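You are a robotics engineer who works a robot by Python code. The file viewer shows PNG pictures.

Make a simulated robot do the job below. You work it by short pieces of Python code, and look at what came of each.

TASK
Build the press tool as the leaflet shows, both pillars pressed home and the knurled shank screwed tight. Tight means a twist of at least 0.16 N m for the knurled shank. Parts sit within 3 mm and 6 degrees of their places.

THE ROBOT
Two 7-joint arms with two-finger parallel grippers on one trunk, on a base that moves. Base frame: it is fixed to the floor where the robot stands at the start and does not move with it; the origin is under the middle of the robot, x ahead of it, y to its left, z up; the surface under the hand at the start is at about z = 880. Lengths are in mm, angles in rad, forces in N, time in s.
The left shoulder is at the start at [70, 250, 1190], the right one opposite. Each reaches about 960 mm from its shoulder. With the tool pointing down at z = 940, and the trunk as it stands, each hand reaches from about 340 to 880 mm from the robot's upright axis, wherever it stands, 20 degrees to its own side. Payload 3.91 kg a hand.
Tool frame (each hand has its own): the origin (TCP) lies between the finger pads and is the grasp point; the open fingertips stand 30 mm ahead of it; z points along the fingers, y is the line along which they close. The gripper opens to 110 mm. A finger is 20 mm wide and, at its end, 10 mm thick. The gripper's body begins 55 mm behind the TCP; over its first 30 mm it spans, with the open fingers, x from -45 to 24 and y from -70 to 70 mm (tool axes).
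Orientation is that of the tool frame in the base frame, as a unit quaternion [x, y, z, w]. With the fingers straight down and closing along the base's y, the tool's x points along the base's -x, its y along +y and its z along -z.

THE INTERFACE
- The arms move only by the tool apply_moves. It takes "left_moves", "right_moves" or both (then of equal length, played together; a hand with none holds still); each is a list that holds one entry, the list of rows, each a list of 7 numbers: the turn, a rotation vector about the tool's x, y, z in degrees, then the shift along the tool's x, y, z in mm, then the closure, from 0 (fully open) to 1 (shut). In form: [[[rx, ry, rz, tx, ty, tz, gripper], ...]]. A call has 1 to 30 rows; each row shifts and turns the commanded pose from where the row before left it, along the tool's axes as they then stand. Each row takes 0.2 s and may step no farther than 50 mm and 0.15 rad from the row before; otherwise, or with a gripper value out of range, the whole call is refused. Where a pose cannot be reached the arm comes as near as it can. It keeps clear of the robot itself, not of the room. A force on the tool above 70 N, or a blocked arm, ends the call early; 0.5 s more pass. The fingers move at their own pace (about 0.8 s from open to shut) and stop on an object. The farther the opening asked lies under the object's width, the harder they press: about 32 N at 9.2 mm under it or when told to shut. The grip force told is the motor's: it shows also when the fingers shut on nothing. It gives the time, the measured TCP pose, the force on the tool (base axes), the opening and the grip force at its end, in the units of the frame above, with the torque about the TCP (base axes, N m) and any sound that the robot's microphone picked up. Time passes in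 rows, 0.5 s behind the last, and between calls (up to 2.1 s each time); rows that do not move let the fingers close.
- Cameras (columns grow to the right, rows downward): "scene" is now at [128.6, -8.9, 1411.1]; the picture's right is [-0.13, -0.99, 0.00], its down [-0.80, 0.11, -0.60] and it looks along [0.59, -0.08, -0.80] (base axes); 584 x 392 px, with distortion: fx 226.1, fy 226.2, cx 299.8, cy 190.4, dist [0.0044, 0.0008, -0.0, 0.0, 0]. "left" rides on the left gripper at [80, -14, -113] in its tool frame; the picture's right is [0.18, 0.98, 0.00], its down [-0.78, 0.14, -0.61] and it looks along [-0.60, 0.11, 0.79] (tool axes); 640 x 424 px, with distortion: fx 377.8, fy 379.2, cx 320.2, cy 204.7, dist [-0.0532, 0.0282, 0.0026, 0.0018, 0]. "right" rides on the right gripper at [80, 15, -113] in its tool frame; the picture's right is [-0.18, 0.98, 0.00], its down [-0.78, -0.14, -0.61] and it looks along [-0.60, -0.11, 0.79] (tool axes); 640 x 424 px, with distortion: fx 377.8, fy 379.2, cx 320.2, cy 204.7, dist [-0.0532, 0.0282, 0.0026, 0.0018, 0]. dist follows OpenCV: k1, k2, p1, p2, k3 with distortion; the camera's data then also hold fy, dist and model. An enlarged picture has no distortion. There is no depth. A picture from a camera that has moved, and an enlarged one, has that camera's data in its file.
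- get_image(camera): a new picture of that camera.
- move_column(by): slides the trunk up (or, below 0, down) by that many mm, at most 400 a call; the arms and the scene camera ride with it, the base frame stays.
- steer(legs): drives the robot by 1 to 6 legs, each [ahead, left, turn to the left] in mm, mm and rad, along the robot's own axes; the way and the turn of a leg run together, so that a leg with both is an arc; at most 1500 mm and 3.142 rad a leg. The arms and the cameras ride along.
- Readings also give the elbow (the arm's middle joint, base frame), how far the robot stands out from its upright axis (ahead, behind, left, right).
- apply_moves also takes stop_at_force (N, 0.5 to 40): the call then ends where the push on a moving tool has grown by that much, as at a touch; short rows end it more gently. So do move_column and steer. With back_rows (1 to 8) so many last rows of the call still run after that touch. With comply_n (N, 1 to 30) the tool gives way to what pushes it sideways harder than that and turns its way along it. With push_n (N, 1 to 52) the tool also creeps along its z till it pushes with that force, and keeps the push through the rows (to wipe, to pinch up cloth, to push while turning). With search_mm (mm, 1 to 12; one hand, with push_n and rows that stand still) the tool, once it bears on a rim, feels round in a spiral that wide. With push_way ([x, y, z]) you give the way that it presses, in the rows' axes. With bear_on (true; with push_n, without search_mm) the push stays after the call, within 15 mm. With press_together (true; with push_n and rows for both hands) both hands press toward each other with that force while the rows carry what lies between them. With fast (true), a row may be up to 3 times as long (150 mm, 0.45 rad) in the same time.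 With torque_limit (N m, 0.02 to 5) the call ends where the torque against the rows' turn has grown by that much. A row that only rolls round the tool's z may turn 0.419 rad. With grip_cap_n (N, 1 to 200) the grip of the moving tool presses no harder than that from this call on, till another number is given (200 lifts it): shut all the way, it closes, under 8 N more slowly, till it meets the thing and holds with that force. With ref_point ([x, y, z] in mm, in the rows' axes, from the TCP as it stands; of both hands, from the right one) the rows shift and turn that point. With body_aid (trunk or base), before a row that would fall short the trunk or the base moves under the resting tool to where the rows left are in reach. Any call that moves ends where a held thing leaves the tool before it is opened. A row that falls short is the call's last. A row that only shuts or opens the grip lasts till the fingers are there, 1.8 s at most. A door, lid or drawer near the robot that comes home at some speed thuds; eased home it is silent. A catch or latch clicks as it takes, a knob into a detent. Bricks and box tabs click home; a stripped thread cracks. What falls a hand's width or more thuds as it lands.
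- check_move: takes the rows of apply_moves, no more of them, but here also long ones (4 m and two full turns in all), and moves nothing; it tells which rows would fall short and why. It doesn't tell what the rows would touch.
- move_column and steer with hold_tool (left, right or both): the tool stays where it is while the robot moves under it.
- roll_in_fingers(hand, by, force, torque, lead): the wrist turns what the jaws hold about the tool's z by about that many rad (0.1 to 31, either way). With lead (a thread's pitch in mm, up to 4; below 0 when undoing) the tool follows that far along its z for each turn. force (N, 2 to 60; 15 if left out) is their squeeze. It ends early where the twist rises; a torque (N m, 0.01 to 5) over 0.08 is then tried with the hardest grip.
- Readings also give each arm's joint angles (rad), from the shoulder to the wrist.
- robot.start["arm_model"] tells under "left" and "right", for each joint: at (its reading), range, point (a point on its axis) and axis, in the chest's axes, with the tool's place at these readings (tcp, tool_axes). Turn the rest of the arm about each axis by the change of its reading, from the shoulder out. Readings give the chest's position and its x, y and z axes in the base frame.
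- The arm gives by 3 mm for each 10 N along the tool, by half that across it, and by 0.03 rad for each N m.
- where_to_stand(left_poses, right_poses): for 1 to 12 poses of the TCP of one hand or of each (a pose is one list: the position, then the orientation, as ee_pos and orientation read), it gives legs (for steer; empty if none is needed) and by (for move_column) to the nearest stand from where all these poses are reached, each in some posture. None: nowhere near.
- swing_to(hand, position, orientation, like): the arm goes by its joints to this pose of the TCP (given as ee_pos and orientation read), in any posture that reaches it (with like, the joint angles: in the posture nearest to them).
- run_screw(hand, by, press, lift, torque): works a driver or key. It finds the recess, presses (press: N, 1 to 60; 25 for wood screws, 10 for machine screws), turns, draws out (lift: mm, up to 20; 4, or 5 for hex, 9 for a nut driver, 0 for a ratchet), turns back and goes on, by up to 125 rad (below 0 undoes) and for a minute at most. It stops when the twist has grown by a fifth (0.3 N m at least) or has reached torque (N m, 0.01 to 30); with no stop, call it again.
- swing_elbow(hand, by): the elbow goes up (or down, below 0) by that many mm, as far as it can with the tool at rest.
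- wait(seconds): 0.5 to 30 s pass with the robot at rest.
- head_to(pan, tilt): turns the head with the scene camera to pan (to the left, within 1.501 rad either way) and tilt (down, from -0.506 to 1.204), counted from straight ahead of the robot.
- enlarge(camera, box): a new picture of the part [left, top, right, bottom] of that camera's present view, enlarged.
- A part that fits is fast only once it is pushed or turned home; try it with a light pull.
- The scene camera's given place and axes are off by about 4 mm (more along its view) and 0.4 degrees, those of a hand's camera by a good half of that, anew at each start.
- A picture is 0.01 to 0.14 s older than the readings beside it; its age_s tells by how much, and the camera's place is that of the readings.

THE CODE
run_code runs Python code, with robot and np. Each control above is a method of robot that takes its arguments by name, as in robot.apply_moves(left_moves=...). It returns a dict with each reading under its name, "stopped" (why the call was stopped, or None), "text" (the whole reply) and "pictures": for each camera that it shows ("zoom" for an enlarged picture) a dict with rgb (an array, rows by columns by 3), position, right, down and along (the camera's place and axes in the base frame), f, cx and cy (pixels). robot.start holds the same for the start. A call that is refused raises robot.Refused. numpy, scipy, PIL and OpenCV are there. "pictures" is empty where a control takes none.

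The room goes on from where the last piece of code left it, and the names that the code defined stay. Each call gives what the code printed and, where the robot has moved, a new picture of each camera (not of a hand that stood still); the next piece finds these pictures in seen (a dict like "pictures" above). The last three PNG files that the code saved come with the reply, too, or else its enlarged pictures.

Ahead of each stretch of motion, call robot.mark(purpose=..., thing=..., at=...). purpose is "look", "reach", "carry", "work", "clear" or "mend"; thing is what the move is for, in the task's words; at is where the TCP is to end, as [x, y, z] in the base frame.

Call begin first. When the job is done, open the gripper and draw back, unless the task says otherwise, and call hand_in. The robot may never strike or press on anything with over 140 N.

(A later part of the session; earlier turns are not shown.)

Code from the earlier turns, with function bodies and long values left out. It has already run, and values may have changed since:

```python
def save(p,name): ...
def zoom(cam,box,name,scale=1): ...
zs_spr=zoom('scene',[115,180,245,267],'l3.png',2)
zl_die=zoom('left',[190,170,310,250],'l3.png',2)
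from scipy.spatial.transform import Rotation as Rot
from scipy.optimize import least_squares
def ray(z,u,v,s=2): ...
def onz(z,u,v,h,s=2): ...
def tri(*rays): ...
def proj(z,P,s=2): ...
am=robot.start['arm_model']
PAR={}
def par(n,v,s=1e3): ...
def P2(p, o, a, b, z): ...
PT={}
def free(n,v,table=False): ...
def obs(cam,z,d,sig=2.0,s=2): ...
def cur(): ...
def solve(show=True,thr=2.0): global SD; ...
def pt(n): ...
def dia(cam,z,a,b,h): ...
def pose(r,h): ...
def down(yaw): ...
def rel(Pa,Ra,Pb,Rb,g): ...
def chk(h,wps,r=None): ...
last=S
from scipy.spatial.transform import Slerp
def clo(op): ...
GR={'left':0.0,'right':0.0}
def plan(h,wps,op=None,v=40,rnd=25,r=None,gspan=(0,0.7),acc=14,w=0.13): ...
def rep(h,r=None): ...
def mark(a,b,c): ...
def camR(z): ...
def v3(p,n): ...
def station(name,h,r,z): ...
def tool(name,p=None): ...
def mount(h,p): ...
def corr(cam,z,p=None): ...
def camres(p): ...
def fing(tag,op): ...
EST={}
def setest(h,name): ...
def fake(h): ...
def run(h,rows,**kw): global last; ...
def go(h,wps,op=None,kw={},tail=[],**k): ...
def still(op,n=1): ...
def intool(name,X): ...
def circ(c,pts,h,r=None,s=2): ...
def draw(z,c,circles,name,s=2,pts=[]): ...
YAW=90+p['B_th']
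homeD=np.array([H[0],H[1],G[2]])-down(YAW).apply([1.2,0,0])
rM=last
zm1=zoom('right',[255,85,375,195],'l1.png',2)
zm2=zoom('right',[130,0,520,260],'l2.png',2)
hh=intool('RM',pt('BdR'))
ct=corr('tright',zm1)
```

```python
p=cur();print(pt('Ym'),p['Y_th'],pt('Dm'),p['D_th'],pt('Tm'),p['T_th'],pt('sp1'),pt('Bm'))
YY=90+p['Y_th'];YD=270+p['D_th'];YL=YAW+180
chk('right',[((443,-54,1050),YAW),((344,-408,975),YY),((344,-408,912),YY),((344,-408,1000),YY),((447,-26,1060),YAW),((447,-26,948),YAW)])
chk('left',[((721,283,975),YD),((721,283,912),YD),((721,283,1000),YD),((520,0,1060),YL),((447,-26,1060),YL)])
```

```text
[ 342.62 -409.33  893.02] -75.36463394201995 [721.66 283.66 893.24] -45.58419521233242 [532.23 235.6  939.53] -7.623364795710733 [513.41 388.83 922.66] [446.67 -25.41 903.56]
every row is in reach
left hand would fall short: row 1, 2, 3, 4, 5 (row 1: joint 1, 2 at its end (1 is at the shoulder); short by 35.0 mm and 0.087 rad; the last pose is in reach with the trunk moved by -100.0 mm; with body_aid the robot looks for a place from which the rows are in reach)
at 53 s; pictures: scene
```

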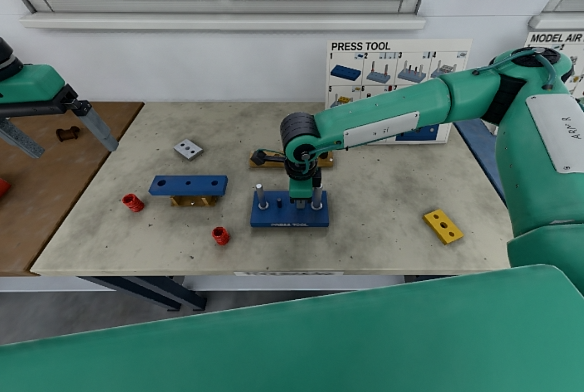

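```python
def fk(h,q,r=None,full=False):
    m=am[h];r=r or last
    Rc=np.array(r['chest axes']).T;Pc=np.array(r['chest position'])
    R=np.eye(3);t=np.zeros(3);pts=[]
    for i in range(7):
        a=np.array(m['axis'][i]);a=a/np.linalg.norm(a);c=np.array(m['point'][i])
        pts.append(Pc+Rc@(R@c+t))
        Ri=Rot.from_rotvec(a*(q[i]-m['at'][i])).as_matrix()
        t=t+R@(c-Ri@c);R=R@Ri
    P=Pc+Rc@(R@np.array(m['tcp'])+t);M=Rc@R@np.array(m['tool_axes']).T
    return (P,Rot.from_matrix(M),pts) if full else (P,Rot.from_matrix(M))
print(fk('right',last['right_joint angles'])[0],last['right_ee_pos'],last['right_joint angles'])
def ik(h,P,R,q0,w=1.0):
    lo,hi=np.array(am[h]['range']).T
    def f(q):
        a,b=fk(h,q);return np.r_[a-P,300*(b*R.inv()).as_rotvec(),w*(q-q0)]
    so=least_squares(f,np.clip(q0,lo+0.03,hi-0.03),bounds=(lo+0.02,hi-0.02));return so.x,np.linalg.norm(so.fun[:6])
rng=np.random.default_rng(0);lo,hi=np.array(am['left']['range']).T
for nm,P_,y_ in [('die',(721,283,912),YD),('base',(447,-26,935),YL)]:
    sol=[]
    for i in range(30):
        q,e=ik('left',np.array(P_),down(y_),rng.uniform(lo,hi),0.3)
        if e<1: sol.append((q,fk('left',q,full=True)[2][3]))
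    print(nm)
    for q,e in sorted(sol,key=lambda s:s[0][0]): print('  ',q,e)
```

```text
[440.09 -55.07 946.16] [443.9, -55.2, 945.3] [1.637, 0.482, -1.789, 2.091, -1.613, 1.382, 0.168]
die
   [ 0.91  0.31 -0.4   1.21  0.55 -1.99  1.04] [385.08 363.56 967.92]
   [ 0.91  0.31 -0.4   1.21  0.55 -1.99  1.04] [385.08 363.56 967.92]
   [ 0.93 -0.23  0.47  1.21 -0.55 -1.99  0.41] [394.92 168.87 967.98]
   [ 0.99  0.43 -0.65  1.21  0.81 -1.89  1.17] [386.99 405.78 998.66]
   [ 1.01  0.45 -0.7   1.2  -2.29  1.87 -1.95] [ 387.6   412.89 1005.8 ]
   [ 1.04  0.48 -0.78  1.21  0.93 -1.83  1.22] [ 388.67  424.   1018.39]
   [ 1.05 -0.38  0.8   1.2  -0.89 -1.85  0.24] [ 403.49  114.43 1012.09]
   [ 1.05 -0.38  0.8   1.21  2.25  1.85 -2.9 ] [ 403.51  114.44 1012.13]
   [ 1.06  0.5  -0.83  1.21  0.97 -1.81  1.24] [ 389.26  428.92 1024.73]
   [ 1.25  0.6  -1.23  1.2  -1.87  1.62 -1.82] [ 396.03  460.42 1087.96]
   [ 1.47  0.63 -1.63  1.2  -1.61  1.43 -1.78] [ 404.22  468.26 1153.05]
   [ 1.69  0.58 -2.05  1.21  1.83 -1.23  1.34] [ 413.9   452.96 1220.82]
   [ 1.83 -0.38  2.34  1.2  -2.1  -1.07  0.19] [ 437.65  114.5  1271.22]
   [ 1.88 -0.33  2.47  1.2  -2.22 -1.01  0.23] [ 439.15  131.93 1289.21]
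   [ 1.91 -0.29  2.55  1.2  -2.31 -0.97  0.27] [ 439.93  145.01 1300.17]
   [ 1.91  0.41 -2.55  1.2   2.27 -0.99  1.2 ] [ 426.53  397.82 1295.43]
   [ 1.91 -0.29  2.55  1.2   0.83  0.97 -2.87] [ 439.94  145.09 1300.19]
base
   [ 1.01  0.21 -1.16  1.93  1.11 -1.99  2.95] [408.55 314.29 983.44]
   [ 1.01  0.21 -1.16  1.93  1.11 -1.99  2.95] [408.55 314.29 983.44]
   [ 1.07  0.23 -1.23  1.93  1.17 -1.92  2.98] [ 419.49  323.99 1006.42]
   [ 1.07  0.23 -1.23  1.93  1.17 -1.92  2.98] [ 419.49  323.99 1006.42]
   [ 1.07  0.23 -1.23  1.93  1.17 -1.92  2.98] [ 419.49  323.99 1006.42]
   [ 1.07  0.23 -1.23  1.93  1.17 -1.92  2.98] [ 419.49  323.99 1006.42]
   [ 1.07  0.23 -1.23  1.93  1.17 -1.92  2.98] [ 419.49  323.99 1006.43]
   [ 1.1   0.24 -1.26  1.93 -1.95  1.89 -0.15] [ 423.39  327.18 1015.54]
   [ 1.57  0.27 -1.74  1.93 -1.63  1.42 -0.04] [ 460.46  339.75 1182.67]
   [ 1.76  0.22 -1.94  1.93 -1.5   1.21 -0.04] [ 458.58  320.67 1255.24]
   [ 1.88  0.17 -2.05  1.93 -1.41  1.07 -0.06] [ 451.66  301.4  1298.4 ]
   [ 1.91  0.16 -2.08  1.93 -1.39  1.04 -0.07] [ 449.09  295.41 1309.31]
   [ 2.1   0.02 -2.29  1.93  1.97 -0.79  2.98] [ 421.62  241.96 1379.68]
   [ 2.1   0.02 -2.29  1.93  1.97 -0.79  2.98] [ 421.62  241.96 1379.69]
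   [ 2.35 -0.26 -2.55  1.93 -0.58  0.48 -0.59] [ 355.83  137.28 1444.87]
   [ 2.35 -0.26 -2.55  1.93  2.57 -0.48  2.56] [ 355.68  137.09 1444.96]
at 53 s; pictures: none, as the robot has not moved
```

```python
q0=np.array(last['left_joint angles'])
for zz in (1000,1050):
  for qg in ([1.69,0.58,-2.05,1.21,1.83,-1.23,1.34],[1.9,0.7,-2.2,1.21,1.9,-1.2,1.34]):
    qd,e=ik('left',np.array([721,283,zz]),down(YD),np.array(qg),3);print(zz,qd,e)
    for t in np.linspace(0,1,7):
        P,R,pts=fk('left',q0+(qd-q0)*t,full=True);print('   ',P,R.as_matrix()[:,2],pts[3])
q=qd
for P_,y_ in [((721,283,912),YD),((447,-26,1000),YAW),((447,-26,935),YAW),((388,152,940),YAW),((388,152,940),180),((513,389,940),180),((437,-95,1050),YAW),((532,235,952),YL),((447,-26,1040),YAW)]:
    q,e=ik('left',np.array(P_),down(y_),q,3);print(P_,round(y_),q,round(e,1),fk('left',q,full=True)[2][3])
```

```text
1000 [ 1.82  0.59 -2.02  1.23  1.87 -1.36  1.33] 0.004945542511665263
    [ 459.26  334.53 1166.05] [ 0. -0. -1.] [ 166.97  547.32 1438.18]
    [ 461.74  473.83 1156.1 ] [ 0.13 -0.19 -0.97] [  81.44  613.31 1356.22]
    [ 470.37  534.26 1076.32] [ 0.18 -0.39 -0.9 ] [  66.61  646.77 1243.14]
    [519.02 498.52 984.18] [ 0.13 -0.55 -0.83] [ 126.19  644.79 1149.05]
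    [588.31 403.21 932.62] [-0.   -0.57 -0.82] [ 232.62  608.96 1115.47]
    [654.17 314.43 934.74] [-0.09 -0.38 -0.92] [ 339.93  544.64 1158.24]
    [ 721.  283. 1000.] [ 0. -0. -1.] [ 403.32  459.31 1262.87]
1000 [ 1.89  0.56 -2.15  1.23  1.97 -1.29  1.31] 0.007570386500206417
    [ 459.26  334.53 1166.05] [ 0. -0. -1.] [ 166.97  547.32 1438.18]
    [ 460.45  473.69 1152.09] [ 0.13 -0.21 -0.97] [  79.7   614.39 1353.99]
    [ 470.62  527.68 1067.48] [ 0.18 -0.44 -0.88] [  67.15  647.42 1238.3 ]
    [521.49 481.7  974.52] [ 0.12 -0.6  -0.79] [ 131.92  643.53 1145.2 ]
    [589.16 380.14 925.16] [-0.03 -0.61 -0.79] [ 242.5   604.84 1118.05]
    [652.17 296.78 928.75] [-0.11 -0.4  -0.91] [ 348.66  537.42 1170.89]
    [ 721.  283. 1000.] [ 0. -0. -1.] [ 403.75  449.38 1284.81]
1050 [ 1.88  0.59 -2.    1.22  1.9  -1.43  1.33] 0.008070238904166981
    [ 459.26  334.53 1166.05] [ 0. -0. -1.] [ 166.97  547.32 1438.18]
    [ 460.27  473.7  1161.45] [ 0.13 -0.19 -0.97] [  79.62  613.31 1356.35]
    [ 469.16  533.89 1087.37] [ 0.19 -0.4  -0.9 ] [  65.46  646.77 1243.09]
    [ 520.27  498.69 1002.75] [ 0.13 -0.56 -0.82] [ 127.52  644.78 1150.97]
    [592.37 404.48 960.81] [-0.01 -0.58 -0.82] [ 235.78  608.91 1122.73]
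    [658.95 316.05 973.77] [-0.09 -0.39 -0.92] [ 341.35  544.45 1173.12]
    [ 721.    283.   1049.99] [ 0. -0. -1.] [ 397.92  458.9  1284.65]
1050 [ 1.95  0.56 -2.13  1.22  2.   -1.37  1.3 ] 0.01064108612598553
    [ 459.26  334.53 1166.05] [ 0. -0. -1.] [ 166.97  547.32 1438.18]
    [ 458.99  473.61 1157.42] [ 0.13 -0.21 -0.97] [  77.88  614.36 1354.16]
    [ 469.54  527.42 1078.55] [ 0.18 -0.44 -0.88] [  66.03  647.4  1238.37]
    [523.02 482.13 993.24] [ 0.12 -0.61 -0.79] [ 133.25  643.56 1147.46]
    [593.6  381.79 953.51] [-0.03 -0.61 -0.79] [ 245.36  604.9  1125.9 ]
    [657.38 298.69 967.86] [-0.12 -0.41 -0.91] [ 349.15  537.44 1186.41]
    [ 721.  283. 1050.] [ 0. -0. -1.] [ 396.63  449.28 1306.75]
(721, 283, 912) 224 [ 1.76  0.54 -2.18  1.2   1.93 -1.16  1.31] 0.0 [ 417.18  442.62 1241.75]
(447, -26, 1000) 82 [ 1.87  0.24 -1.87  1.95  1.77 -1.26 -0.08] 0.1 [ 446.8   327.99 1299.52]
(447, -26, 935) 82 [ 1.78  0.22 -1.96  1.93  1.65 -1.18 -0.04] 0.0 [ 457.64  317.63 1263.29]
(388, 152, 940) 82 [ 1.88  0.7  -2.1   2.34  1.51 -1.17 -0.11] 0.0 [ 376.54  493.25 1273.93]
(388, 152, 940) 180 [ 1.84  0.71 -2.06  2.34  1.5  -1.21  1.59] 0.1 [ 375.86  497.63 1263.2 ]
(513, 389, 940) 180 [ 1.89  1.17 -2.12  1.94  1.59 -1.29  0.73] 0.1 [ 235.22  612.45 1231.05]
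(437, -95, 1050) 82 [ 1.85  0.1  -1.71  1.81  1.82 -1.4  -0.03] 0.1 [ 454.93  270.75 1297.03]
(532, 235, 952) 262 [ 1.82  0.84 -2.01  1.95  1.63 -1.28  2.51] 0.1 [ 343.92  536.21 1247.84]
(447, -26, 1040) 82 [ 1.78  0.28 -1.67  1.94  1.74 -1.47 -0.07] 0.1 [ 451.95  342.82 1265.53]
at 53 s; pictures: none, as the robot has not moved
```

```python
EST['right']=(np.array([442.9,-53.5,946.0]),down(YAW));P,R=EST['right']
Y=pt('Ym')
mark('clear','second dowel',[P[0],P[1],1045])
run('right',still(30,1))
mark('reach','yellow plate',[Y[0],Y[1],912.5])
go('right',[([P[0],P[1],1065],YAW),([Y[0]+35,Y[1]+110,1050],YY+18),([Y[0],Y[1],965],YY)],80,rnd=[35,70],v=44,gspan=(0.25,0.8))
rN=last
D=pt('Dm')
mark('reach','grey die',[D[0],D[1],912.5])
qd,e=ik('left',np.array([705,283,1100]),down(YD),np.array([1.8,0.59,-1.85,1.25,1.8,-1.55,1.33]),3);print(qd)
try:
    last=robot.swing_to(hand='left',position=[705,283,1100],orientation=[float(x) for x in down(YD).as_quat()],like=[float(x) for x in qd])
    rep('left');print(last['left_joint angles'],last['left_elbow'])
except robot.Refused as e: print('refused',e)
```

```text
t=53.7 right P=[444.  -52.6 945.7] yaw=82.54 tilt=[-0.07  0.25] F=[0.7, 0.4, 0.7] T=[0.02, -0.01, 0.0] op=30.3 grip=0.1 stopped=None
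    left_mean force : [-0.1, 0.11, -0.13]
    right_mean force : [-0.2, -0.87, 0.01]
    right joints allow a turn about the tool's z of : [2.793, -3.142]
   reading - planned [ 1.1  0.9 -0.3]
t=57.9 right P=[ 343.7 -410.7  966.4] yaw=14.36 tilt=[-0.03  0.23] F=[0.1, -0.7, -1.0] T=[-0.02, -0.01, 0.03] op=79.9 grip=0.1 stopped=None
    right joints allow a turn about the tool's z of : [2.443, -3.491]
   reading - planned [ 1.08 -1.37  1.4 ]
[ 1.87  0.64 -1.82  1.26  1.82 -1.58  1.37]
t=64.0 left P=[ 706.3  284.5 1099. ] yaw=-135.59 tilt=[-0.04  0.11] F=[0.4, 0.2, 0.6] T=[0.02, -0.03, 0.05] op=110.1 grip=0.0 stopped=None
[1.836, 0.66, -1.744, 1.285, 1.77, -1.621, 1.388] [387.4, 478.4, 1268.3]
at 64 s; pictures: scene, right, left
```

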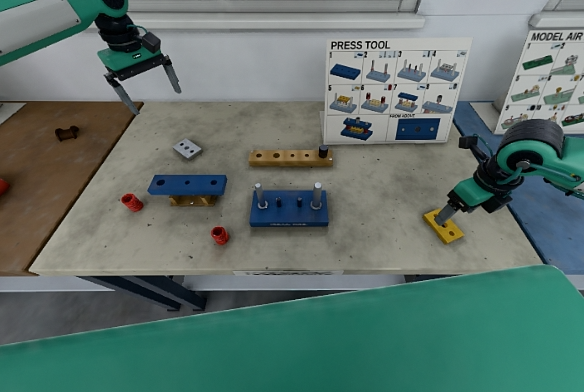

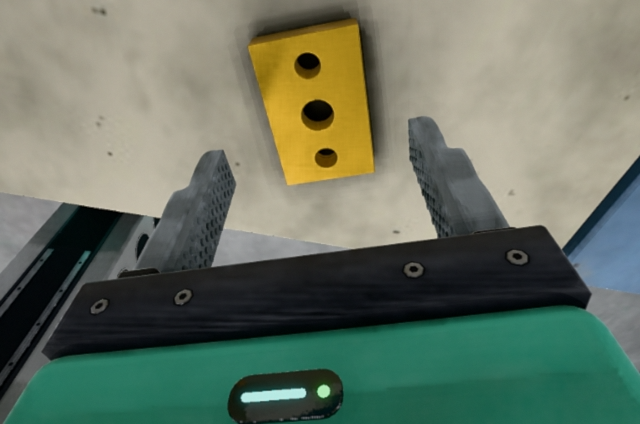

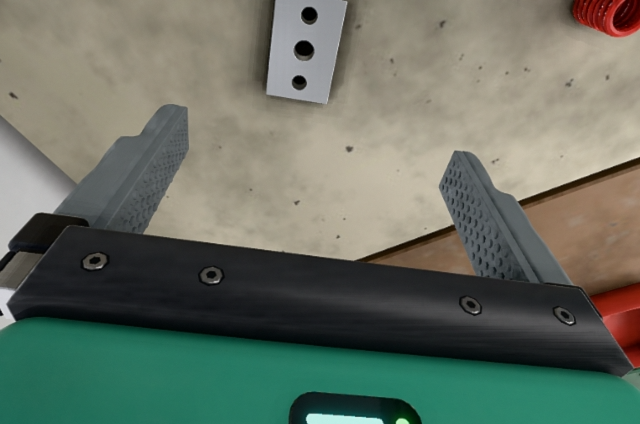

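```python
rO=last
zo1=zoom('left',[230,0,400,115],'l1.png',2)
zo2=zoom('right',[180,5,460,195],'l2.png',2)
zo3=zoom('scene',[318,35,400,90],'l3.png',2)
```

```text
at 64 s; pictures: l1.png, l2.png, l3.png
```

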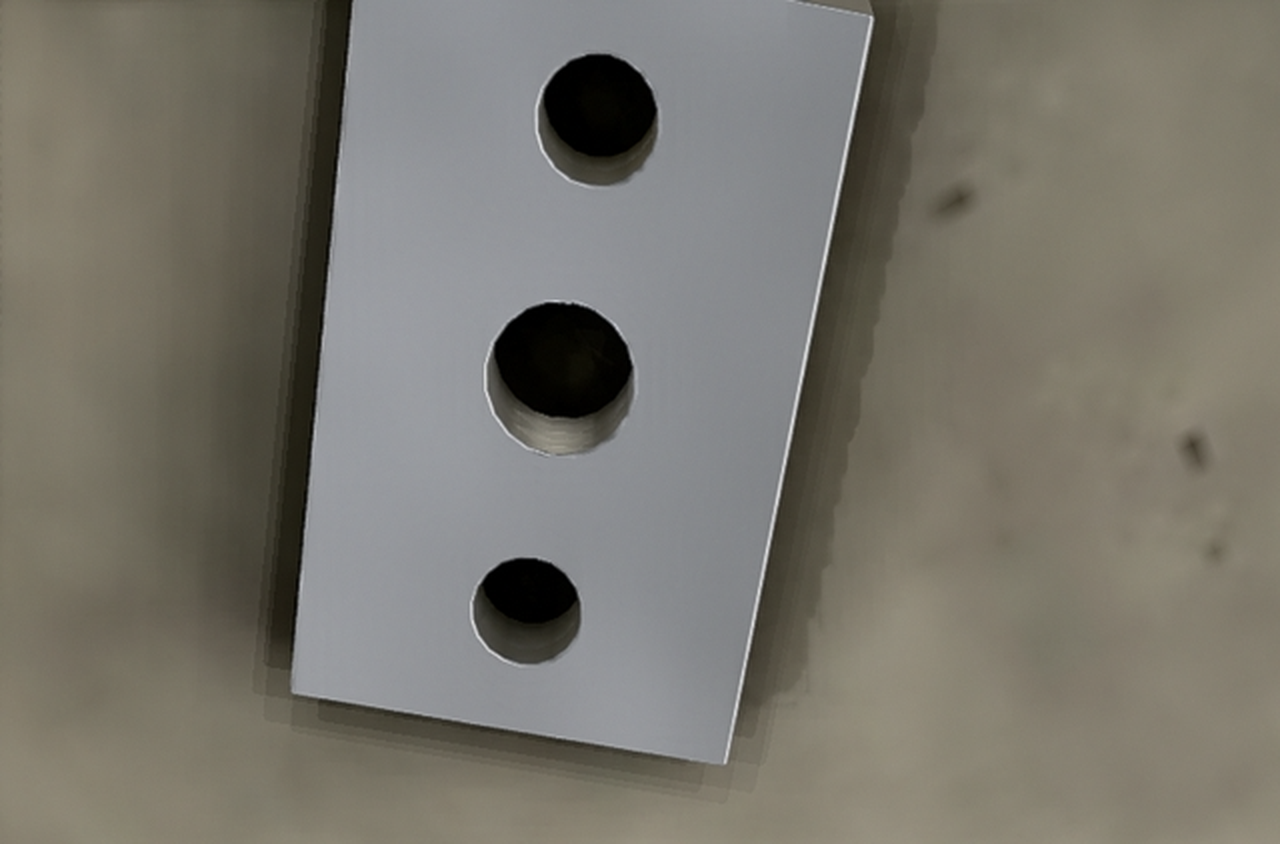

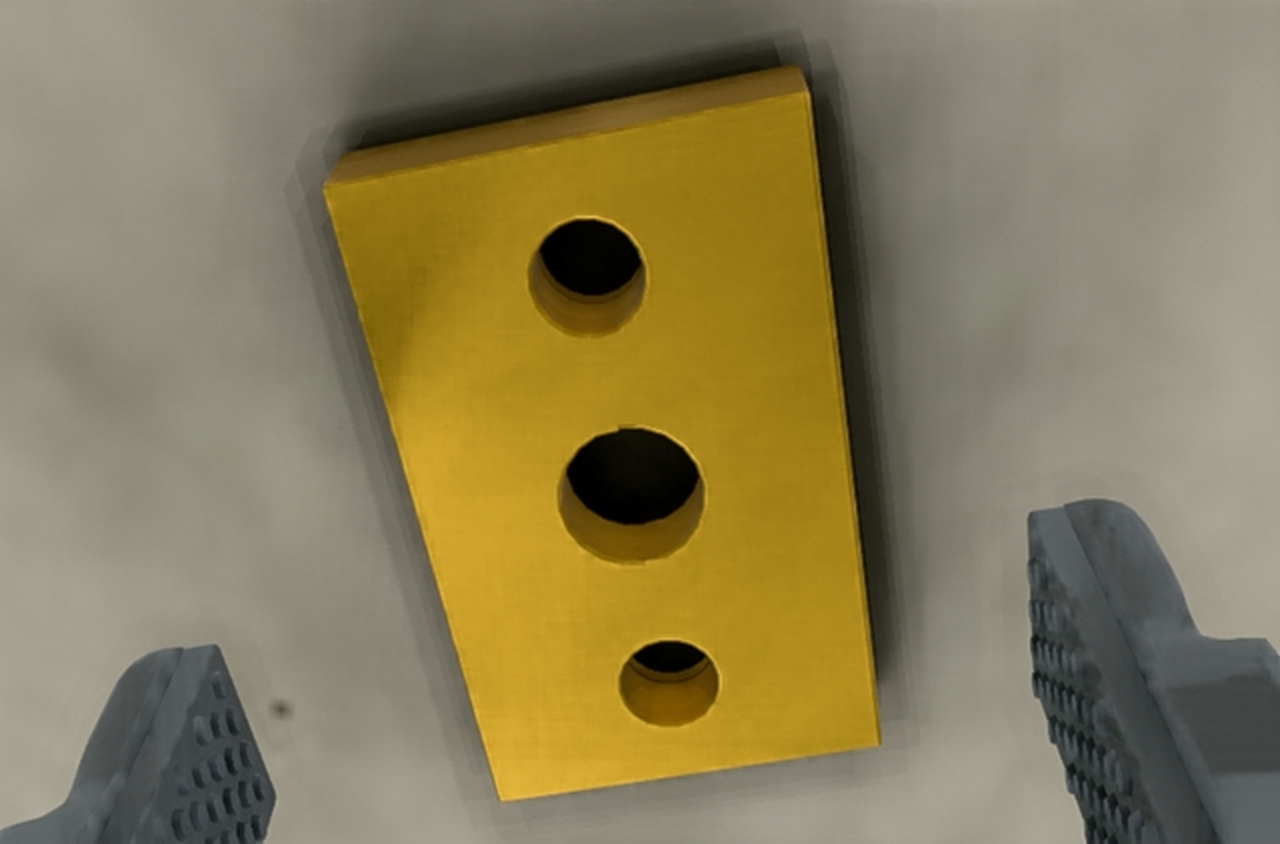

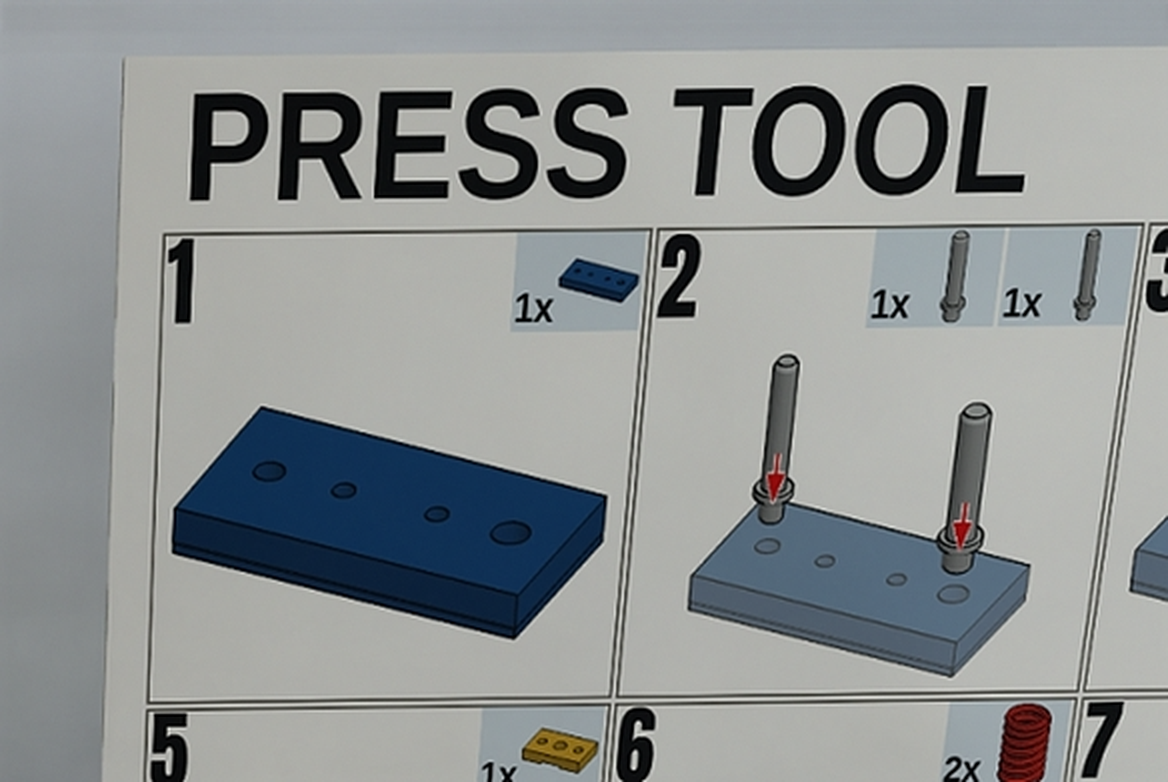

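```python
import time;t0=time.time()
station('LO','left',rO,zo1);station('RO','right',rO,zo2)
obs('LO',zo1,dict(DFR=(873,16),DFL=(727,766),DBL=(291,693),DdR=(597.5,119),Dm=(560.5,378),DdL=(526,611)),3)
obs('RO',zo2,dict(YFL=(323,187),YBL=(811,91),YBR=(881,745),YFR=(501,802),YdL=(588,277),Ym=(632,495),YdR=(670,683)),3)
free('sp2',[388,152,922]);PAR['sp2_z'][1:]=[922.5,0.5]
obs('scene',zs_spr,dict(sp2=(931,472)),3)
solve(False);p=cur();print(time.time()-t0)
print(tool('LO')[0],tool('RO')[0],EST['right'][0],mount('left',p)[0],mount('right',p)[0])
print(pt('Ym'),p['Y_th'],pt('Dm'),p['D_th'],{k:round(p[k],2) for k in ['zt','D_h','Y_h','D_L','D_W','B_h']},pt('sp1'),pt('sp2'))
print(intool('LO',pt('Dm')),intool('RO',pt('Ym')))
```

```text
rms 0.38801998554790373
6.575013160705566
[ 705.57  284.21 1098.83] [ 343.78 -409.33  966.23] [ 342.62 -409.33  965.  ] [  78.24  -14.64 -110.73] [  83.96   16.49 -116.75]
[ 342.61 -409.05  893.38] -75.38132861271926 [721.58 283.53 893.37] -45.55642144397129 {'zt': np.float64(880.23), 'D_h': np.float64(13.13), 'Y_h': np.float64(13.14), 'D_L': np.float64(41.76), 'D_W': np.float64(26.75), 'B_h': np.float64(23.43)} [513.41 388.67 922.74] [384.89 150.53 922.5 ]
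[-10.23 -12.27 205.46] [-1.18 -0.05 72.85]
at 64 s; pictures: none, as the robot has not moved
```

```python
def run2(rl,rr,**kw):
    global last
    n=max(len(rl),len(rr))
    rl=rl+[[0,0,0,0,0,0,rl[-1][6]]]*(n-len(rl));rr=rr+[[0,0,0,0,0,0,rr[-1][6]]]*(n-len(rr))
    for i in range(0,n,30):
        last=robot.apply_moves(left_moves=[rl[i:i+30]],right_moves=[rr[i:i+30]],**kw)
        if last['stopped']:break
    for h,rows in(('left',rl),('right',rr)):
        P,R=EST[h];GR[h]=rows[-1][6]
        for x in rows: P=P+R.apply(x[3:6]);R=R*Rot.from_rotvec(np.radians(x[:3]))
        EST[h]=pose(last,h) if last['stopped'] else (P,R)
        rep(h);print('   reading - planned',pose(last,h)[0]-P)
def pl(h,wps,op=None,**k): return plan(h,wps,op,r=fake(h),**k)
YY=90+p['Y_th'];YD=270+p['D_th'];YAW=90+p['B_th']
EST['left']=((tool('LO')[0]+[705,283,1100])/2,down(224.416))
EST['right']=((tool('RO')[0]*2+EST['right'][0])/3,EST['right'][1])
D=pt('Dm');Y=pt('Ym');GD=np.array([D[0],D[1],912.8]);GY=np.array([Y[0],Y[1],912.8])
mark('reach','grey die and yellow plate',GD)
rl=pl('left',[(GD+[0,0,60],YD),(GD,YD)],72,v=36,rnd=40);rr=pl('right',[(GY,YY)],72,v=9,acc=6)
n=max(len(rl),len(rr));print(len(rl),len(rr))
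run2(rl+still(72,n-len(rl)+1)+still(0,1),rr+still(72,n-len(rr)+1)+still(0,1))
```

```text
8 7
t=66.7 left P=[722.8 277.1 923.7] yaw=-135.85 tilt=[ 0.75 -0.93] F=[3.5, -4.8, 19.8] T=[-0.16, -0.19, 0.02] op=0.1 grip=23.0 stopped=None
    left_mean force : [2.83, -3.64, 18.58]
    right_mean force : [-0.53, 0.09, 1.35]
    left joints allow a turn about the tool's z of : [4.363, -1.571]
    right joints allow a turn about the tool's z of : [2.443, -3.491]
   reading - planned [ 1.22 -6.43 10.9 ]
t=66.7 right P=[ 342.7 -408.4  910.8] yaw=14.36 tilt=[0.1  0.13] F=[-1.5, -0.4, 1.3] T=[-0.16, 0.13, -0.03] op=53.8 grip=32.1 stopped=None
    left_mean force : [2.83, -3.64, 18.58]
    right_mean force : [-0.53, 0.09, 1.35]
    left joints allow a turn about the tool's z of : [4.363, -1.571]
    right joints allow a turn about the tool's z of : [2.443, -3.491]
   reading - planned [ 0.09  0.65 -2.  ]
at 67 s; pictures: scene, right, left
```

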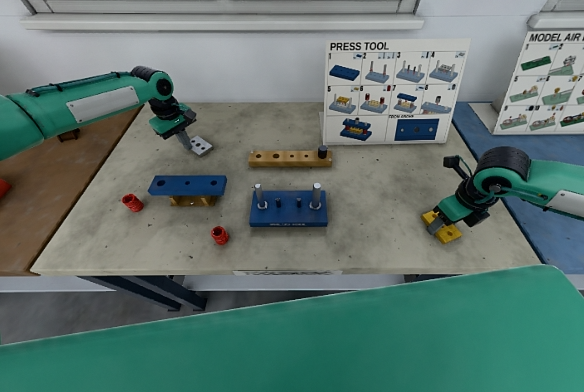

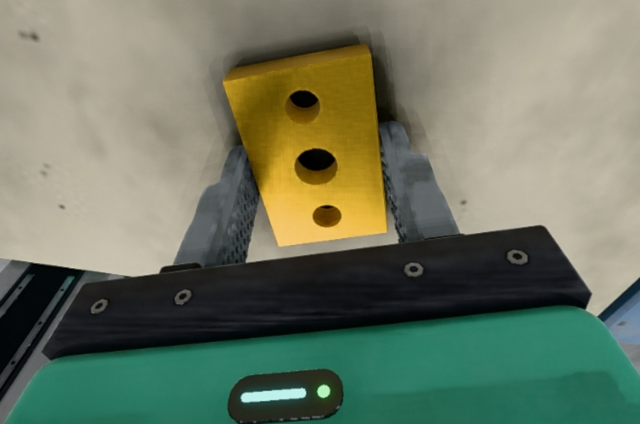

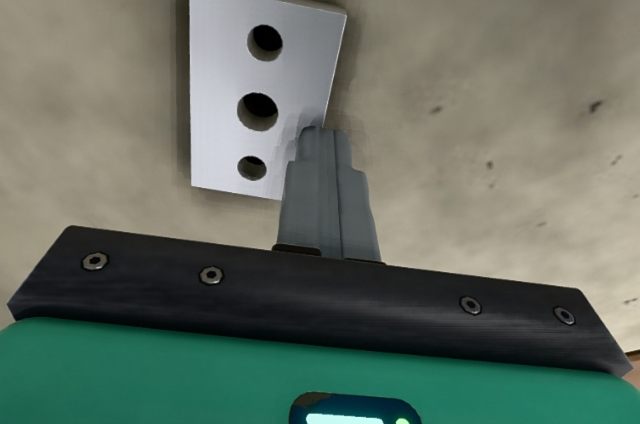

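```python
rP=last
zp1=zoom('left',[150,0,490,235],'l1.png',2)
zp2=zoom('right',[150,0,490,235],'l2.png',2)
```

```text
at 67 s; pictures: l1.png, l2.png
```

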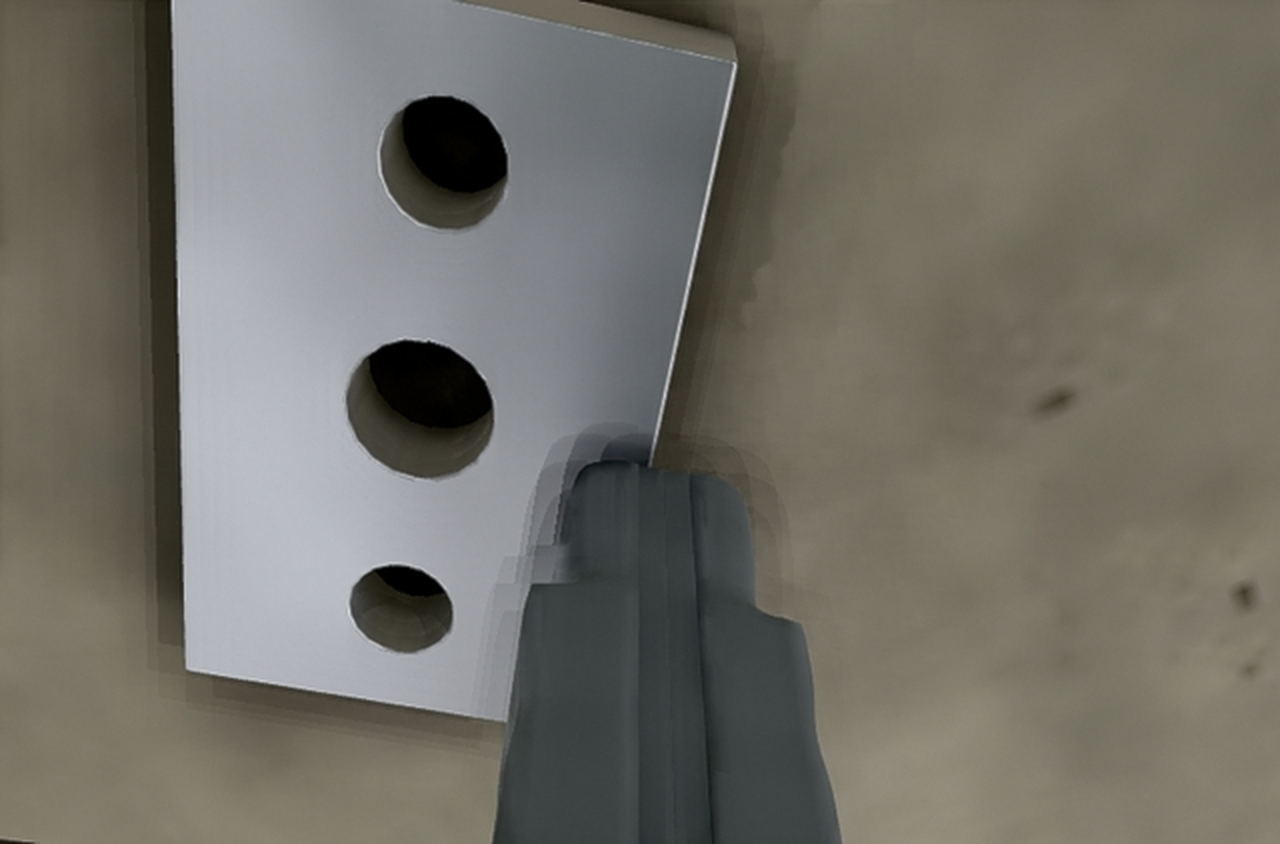

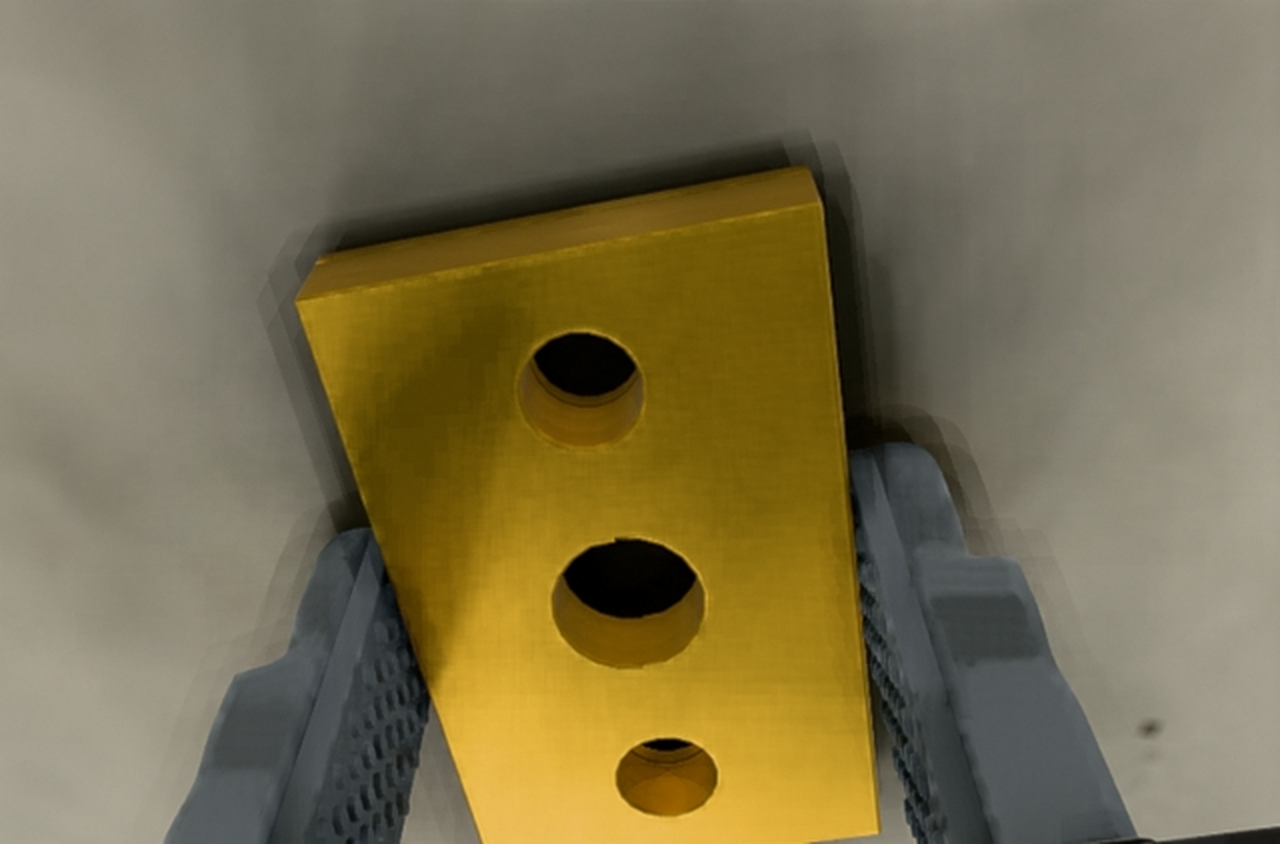

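```python
def plate(o,x,y,th,hkey='D_h'):
    par(o+'_x',x);par(o+'_y',y);par(o+'_th',th)
    for nm,(sa,sb) in dict(FL=(1,-1),FR=(-1,-1),BR=(-1,1),BL=(1,1)).items():
        PT[o+nm]=lambda p,sa=sa,sb=sb:P2(p,o,sa*p['D_L'],sb*p['D_W'],p['zt']+p[hkey])
    for nm,sg in [('dL',1),('dR',-1),('m',0)]: PT[o+nm]=lambda p,sg=sg:P2(p,o,sg*p['dh'],0,p['zt']+p[hkey])
plate('E',740,262,-45)
free('spD',[690,300,880],1);free('spE',[690,350,880],1)
obs('LO',zo1,dict(spD=(955,200),spE=(1193,450)),4)
obs('left' and 'L0',zl_die,dict(spD=(765,202),spE=(1100,190)),5)
station('LP','left',rP,zp1);station('RP','right',rP,zp2)
obs('LP',zp1,dict(EFR=(737,63),EBL=(186,670),EdR=(443,162),Em=(420,409),EdL=(401,609),spD=(1055,402),spE=(1244,596)),3)
solve(False);p=cur()
print(tool('LP')[0],pt('Em'),p['E_th'],intool('LP',pt('Em')),pt('spD'),pt('spE'))
print(rP['left_joint angles'],rP['left_elbow'],rP['chest position'],rO['chest position'])
print(np.array(rl))
```

```text
rms 0.38504126632142
[723.27 278.45 923.85] [734.96 249.41 893.45] -46.658679057443265 [ 11.87 -28.36  30.96] [676.13 296.71 880.21] [667.4  336.71 880.21]
[1.6, 0.62, -1.831, 1.222, 1.684, -1.33, 1.356] [406.2, 464.1, 1193.8] [1.6, -2.3, 1188.3] [4.6, -1.1, 1185.8]
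[[ 0.    0.   -0.   -1.1  -1.09 11.99  0.03]
 [ 0.    0.   -0.01 -2.19 -2.17 23.98  0.1 ]
 [ 0.    0.   -0.01 -2.82 -2.79 30.83  0.18]
 [ 0.    0.   -0.01 -2.77 -2.74 30.84  0.26]
 [ 0.    0.   -0.01 -2.01 -1.99 30.96  0.34]
 [ 0.    0.    0.   -0.69 -0.68 28.99  0.35]
 [ 0.    0.    0.    0.    0.   19.34  0.35]
 [ 0.    0.    0.    0.    0.    9.67  0.35]]
at 67 s; pictures: none, as the robot has not moved
```

```python
E=pt('Em');YE=270+p['E_th'];GE=np.array([E[0],E[1],913.0])
mark('mend','grey die',GE)
P,R=EST['left']
go('left',[(P+[0,0,42],YD),(GE+[0,0,40],YE),(GE+[0,0,24],YE)],84,v=14,acc=8,rnd=[12,10],gspan=(0.28,0.6),tail=still(84,1))
```

```text
t=68.6 left P=[735.4 248.2 937.2] yaw=-136.31 tilt=[-0.26  0.02] F=[-0.4, -1.4, -0.9] T=[0.0, -0.04, -0.03] op=83.9 grip=0.0 stopped=None
    left joints allow a turn about the tool's z of : [4.363, -1.571]
   reading - planned [ 0.44 -1.21  0.2 ]
at 69 s; pictures: scene, left
```

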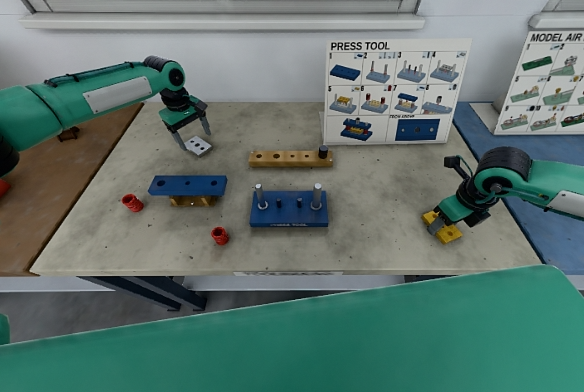

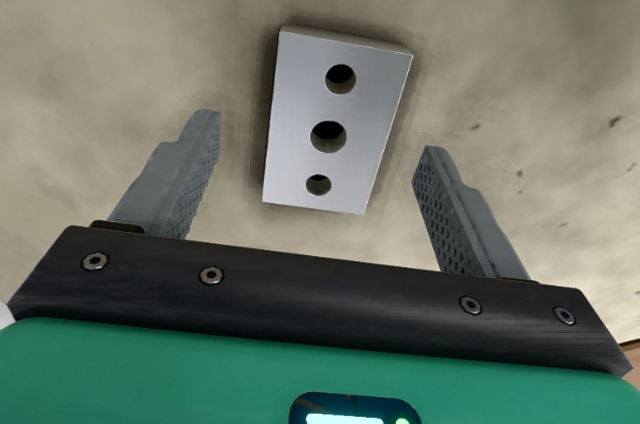

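```python
rQ=last
zq1=zoom('left',[150,0,490,235],'l1.png',2)
```

```text
at 69 s; pictures: l1.png
```

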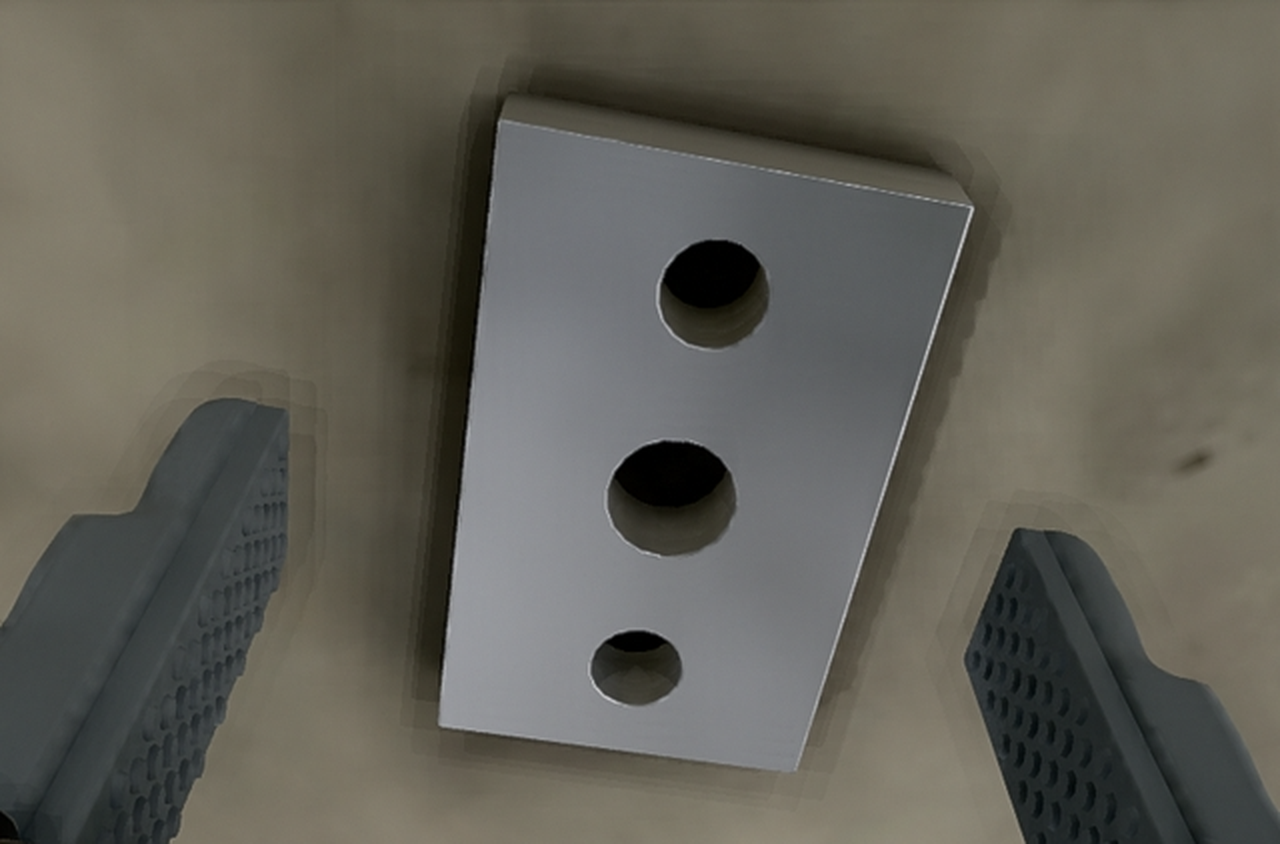

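```python
plate('F',735,252,-45)
station('LQ','left',rQ,zq1)
obs('LQ',zq1,dict(FBR=(499,120),FFR=(974,208),FFL=(797,772),FBL=(439,726),FdR=(713.5,294),Fm=(671.5,497.5),FdL=(636,668),spD=(1194,461)),2.5)
fing('lQ',83.9);obs('tleft',zq1,dict(lQnL=(288,408),lQnR=(1016,527),lQfR=(963,660)),3)
solve(False);p=cur()
print(tool('LQ')[0],EST['left'][0],pt('Fm'),p['F_th'],intool('LQ',pt('Fm')),intool('LQ',pt('FdR'))-intool('LQ',pt('FdL')),mount('left',p)[0],p['fz'])
```

```text
rms 0.38385525863241765
[735.83 249.32 937.62] [734.96 249.41 937.  ] [734.04 252.53 893.37] -46.048765438439275 [-0.99  3.34 44.26] [53.98 -0.24  0.07] [  78.17  -14.62 -110.69] 30.08595722753119
at 69 s; pictures: none, as the robot has not moved
```

```python
EST['left']=((tool('LQ')[0]+EST['left'][0])/2,EST['left'][1])
F=pt('Fm');YF=270+p['F_th']-0.15;GF=np.array([F[0],F[1],912.8])
mark('reach','grey die',GF)
go('left',[(GF+[0,0,12],YF),(GF,YF)],72,v=8,acc=6,rnd=8,tail=still(72,1)+still(0,1))
```

```text
t=70.7 left P=[731.7 252.3 912. ] yaw=-136.10 tilt=[0.17 0.19] F=[0.1, -0.6, 0.1] T=[-0.03, -0.12, 0.02] op=53.7 grip=31.8 stopped=None
    left_mean force : [0.0, 0.07, -0.03]
    right_mean force : [0.04, -0.32, 0.5]
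    left joints allow a turn about the tool's z of : [4.363, -1.571]
   reading - planned [-2.34 -0.23 -0.8 ]
at 71 s; pictures: scene, left
```

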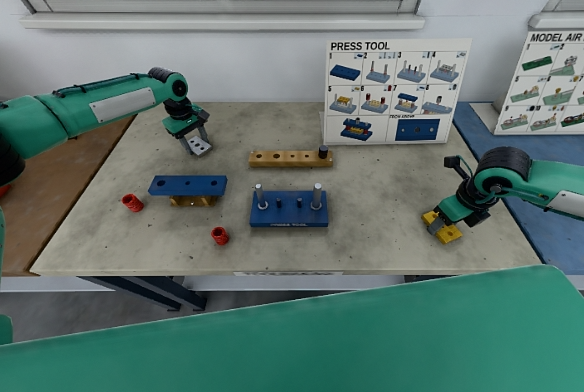

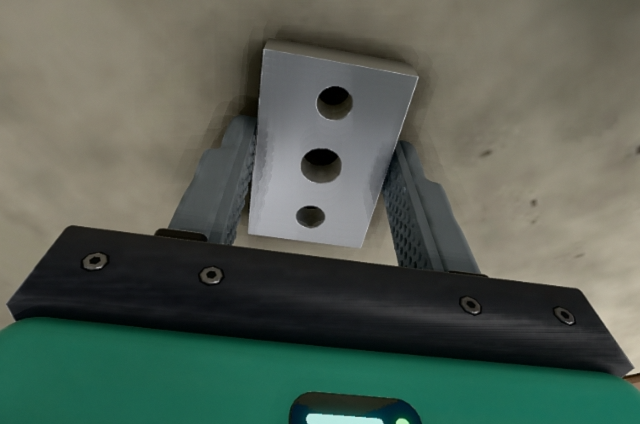

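```python
rR=last
zr1=zoom('left',[150,20,490,255],'l1.png',2)
```

```text
at 71 s; pictures: l1.png
```

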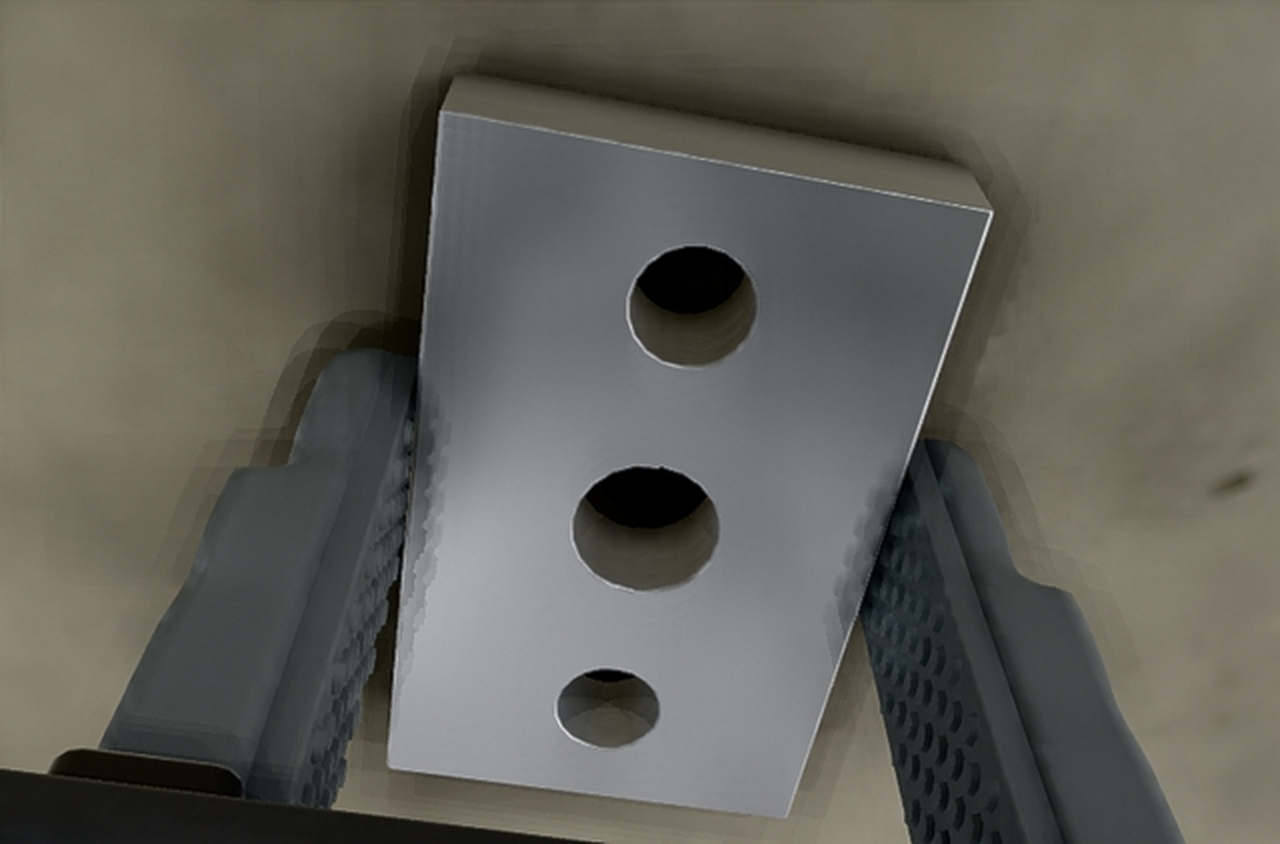

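```python
def pnp(c,pts,x0,s=2):
    def f(x):
        R=Rot.from_rotvec(np.radians(x[3:]));return np.concatenate([proj(c,x[:3]+R.apply(m),s)-np.array(uv) for m,uv in pts])
    so=least_squares(f,x0);return so.x,np.abs(so.fun).max().round(1)
L_,W_=p['D_L'],p['D_W']
dieT=pnp(corr('tleft',zr1),[((L_,-W_,0),(440,111)),((L_,W_,0),(994,212)),((-L_,W_,0),(788,818)),((-L_,-W_,0),(387,768)),((27,0,0),(691.5,306.5)),((0,0,0),(645.5,528)),((-27,0,0),(608,708))],[0,0,19,0,0,0])
yelT=pnp(corr('tright',zp2),[((L_,-W_,0),(296,302)),((L_,W_,0),(823,204)),((-L_,W_,0),(879,834)),((27,0,0),(581,389)),((0,0,0),(628.5,603)),((-27,0,0),(667,777))],[0,0,19,0,0,0])
print(dieT,yelT)
def plan(h,wps,op=None,v=40,rnd=25,r=None,gspan=(0,0.7),acc=14,w=0.13,vs=None):
    Pa,Ra=pose(r or last,h)
    Ps=[Pa]+[np.array(x[0],float) for x in wps]
    Rs=[Ra]+[x[1] if isinstance(x[1],Rot) else down(x[1]) for x in wps]
    n=len(Ps)-1; L=[np.linalg.norm(Ps[i+1]-Ps[i]) for i in range(n)]
    sl=Slerp(range(n+1),Rot.concatenate(Rs))
    us=np.linspace(0,n,200*n+1)
    pos=np.array([np.interp(us,range(n+1),[q[k] for q in Ps]) for k in range(3)]).T
    for i in range(1,n):
        rr=rnd[i-1] if np.ndim(rnd) else rnd
        a=min(rr/max(L[i-1],1e-6),0.5);b=min(rr/max(L[i],1e-6),0.5)
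        if rr<=0: continue
        A=Ps[i]+a*(Ps[i-1]-Ps[i]);B=Ps[i]+b*(Ps[i+1]-Ps[i])
        m=(us>=i-a)&(us<=i+b);t=((us[m]-(i-a))/(a+b))[:,None]
        pos[m]=(1-t)**2*A+2*t*(1-t)*Ps[i]+t**2*B
    rs=sl(us)
    vv=np.full(len(us),float(v)) if vs is None else np.interp(us,np.r_[0,np.ravel([[i+0.15,i+0.8] for i in range(n)]),n],np.r_[vs[0],np.repeat(vs,2),vs[-1]])
    ds=np.maximum(np.linalg.norm(np.diff(pos,axis=0),axis=1)*v/vv[1:],(rs[:-1].inv()*rs[1:]).magnitude()*v/w)+1e-9
    s=np.r_[0,np.cumsum(ds)];T=s[-1]
    for N in range(1,200):
        st=np.array([min(v,acc*(i+1),acc*0.8*(N-i)) for i in range(N)],float)
        if st.sum()>=T:break
    sk=np.cumsum(st)*T/st.sum()
    g0=GR[h];g1=g0 if op is None else clo(op);rows=[]
    for k in sk:
        u=min(np.interp(k,s,us),n);Pb=np.array([np.interp(k,s,pos[:,j]) for j in range(3)]);Rb=sl([u])[0]
        f=np.clip((k/T-gspan[0])/max(gspan[1]-gspan[0],1e-6),0,1)
        rows.append([float(x) for x in rel(Pa,Ra,Pb,Rb,g0+(g1-g0)*f)]);Pa,Ra=Pb,Rb
    return rows
B=pt('Bm');P,R=EST['left']
homeG=B+[0,0,p['D_h']]-down(YAW).apply(dieT[0][:3]);print(homeG)
rows=pl('left',[(P+[0,0,50],YF),([660,175,1065],YF-50),([homeG[0],homeG[1],1068],YAW),(homeG+[0,0,38],YAW)],v=40,vs=[30,40,40,18],rnd=[25,60,22],w=0.14)
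print(len(rows));print(robot.check_move(left_moves=[rows[:30]])['text'])
```

```text
(array([-1.23, -0.08, 18.76,  0.08,  0.45, -0.04]), np.float64(2.0)) (array([ 1.08, -0.08, 17.35,  0.13, -0.1 ,  0.11]), np.float64(2.3))
[446.96 -24.26 935.59]
28
every row is in reach
at 71 s; pictures: scene
```

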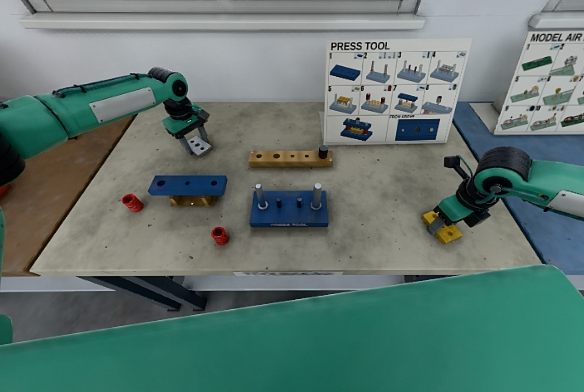

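```python
mark('carry','grey die',homeG)
run('left',rows+still(0,1))
```

```text
t=76.6 left P=[447.  -25.6 973.2] yaw=82.46 tilt=[-0.17 -0.15] F=[-0.3, -0.4, -4.4] T=[0.02, 0.01, -0.01] op=53.7 grip=31.8 stopped=None
    left joints allow a turn about the tool's z of : [2.967, -2.967]
   reading - planned [ 0.04 -1.34 -0.39]
at 77 s; pictures: scene, left
```

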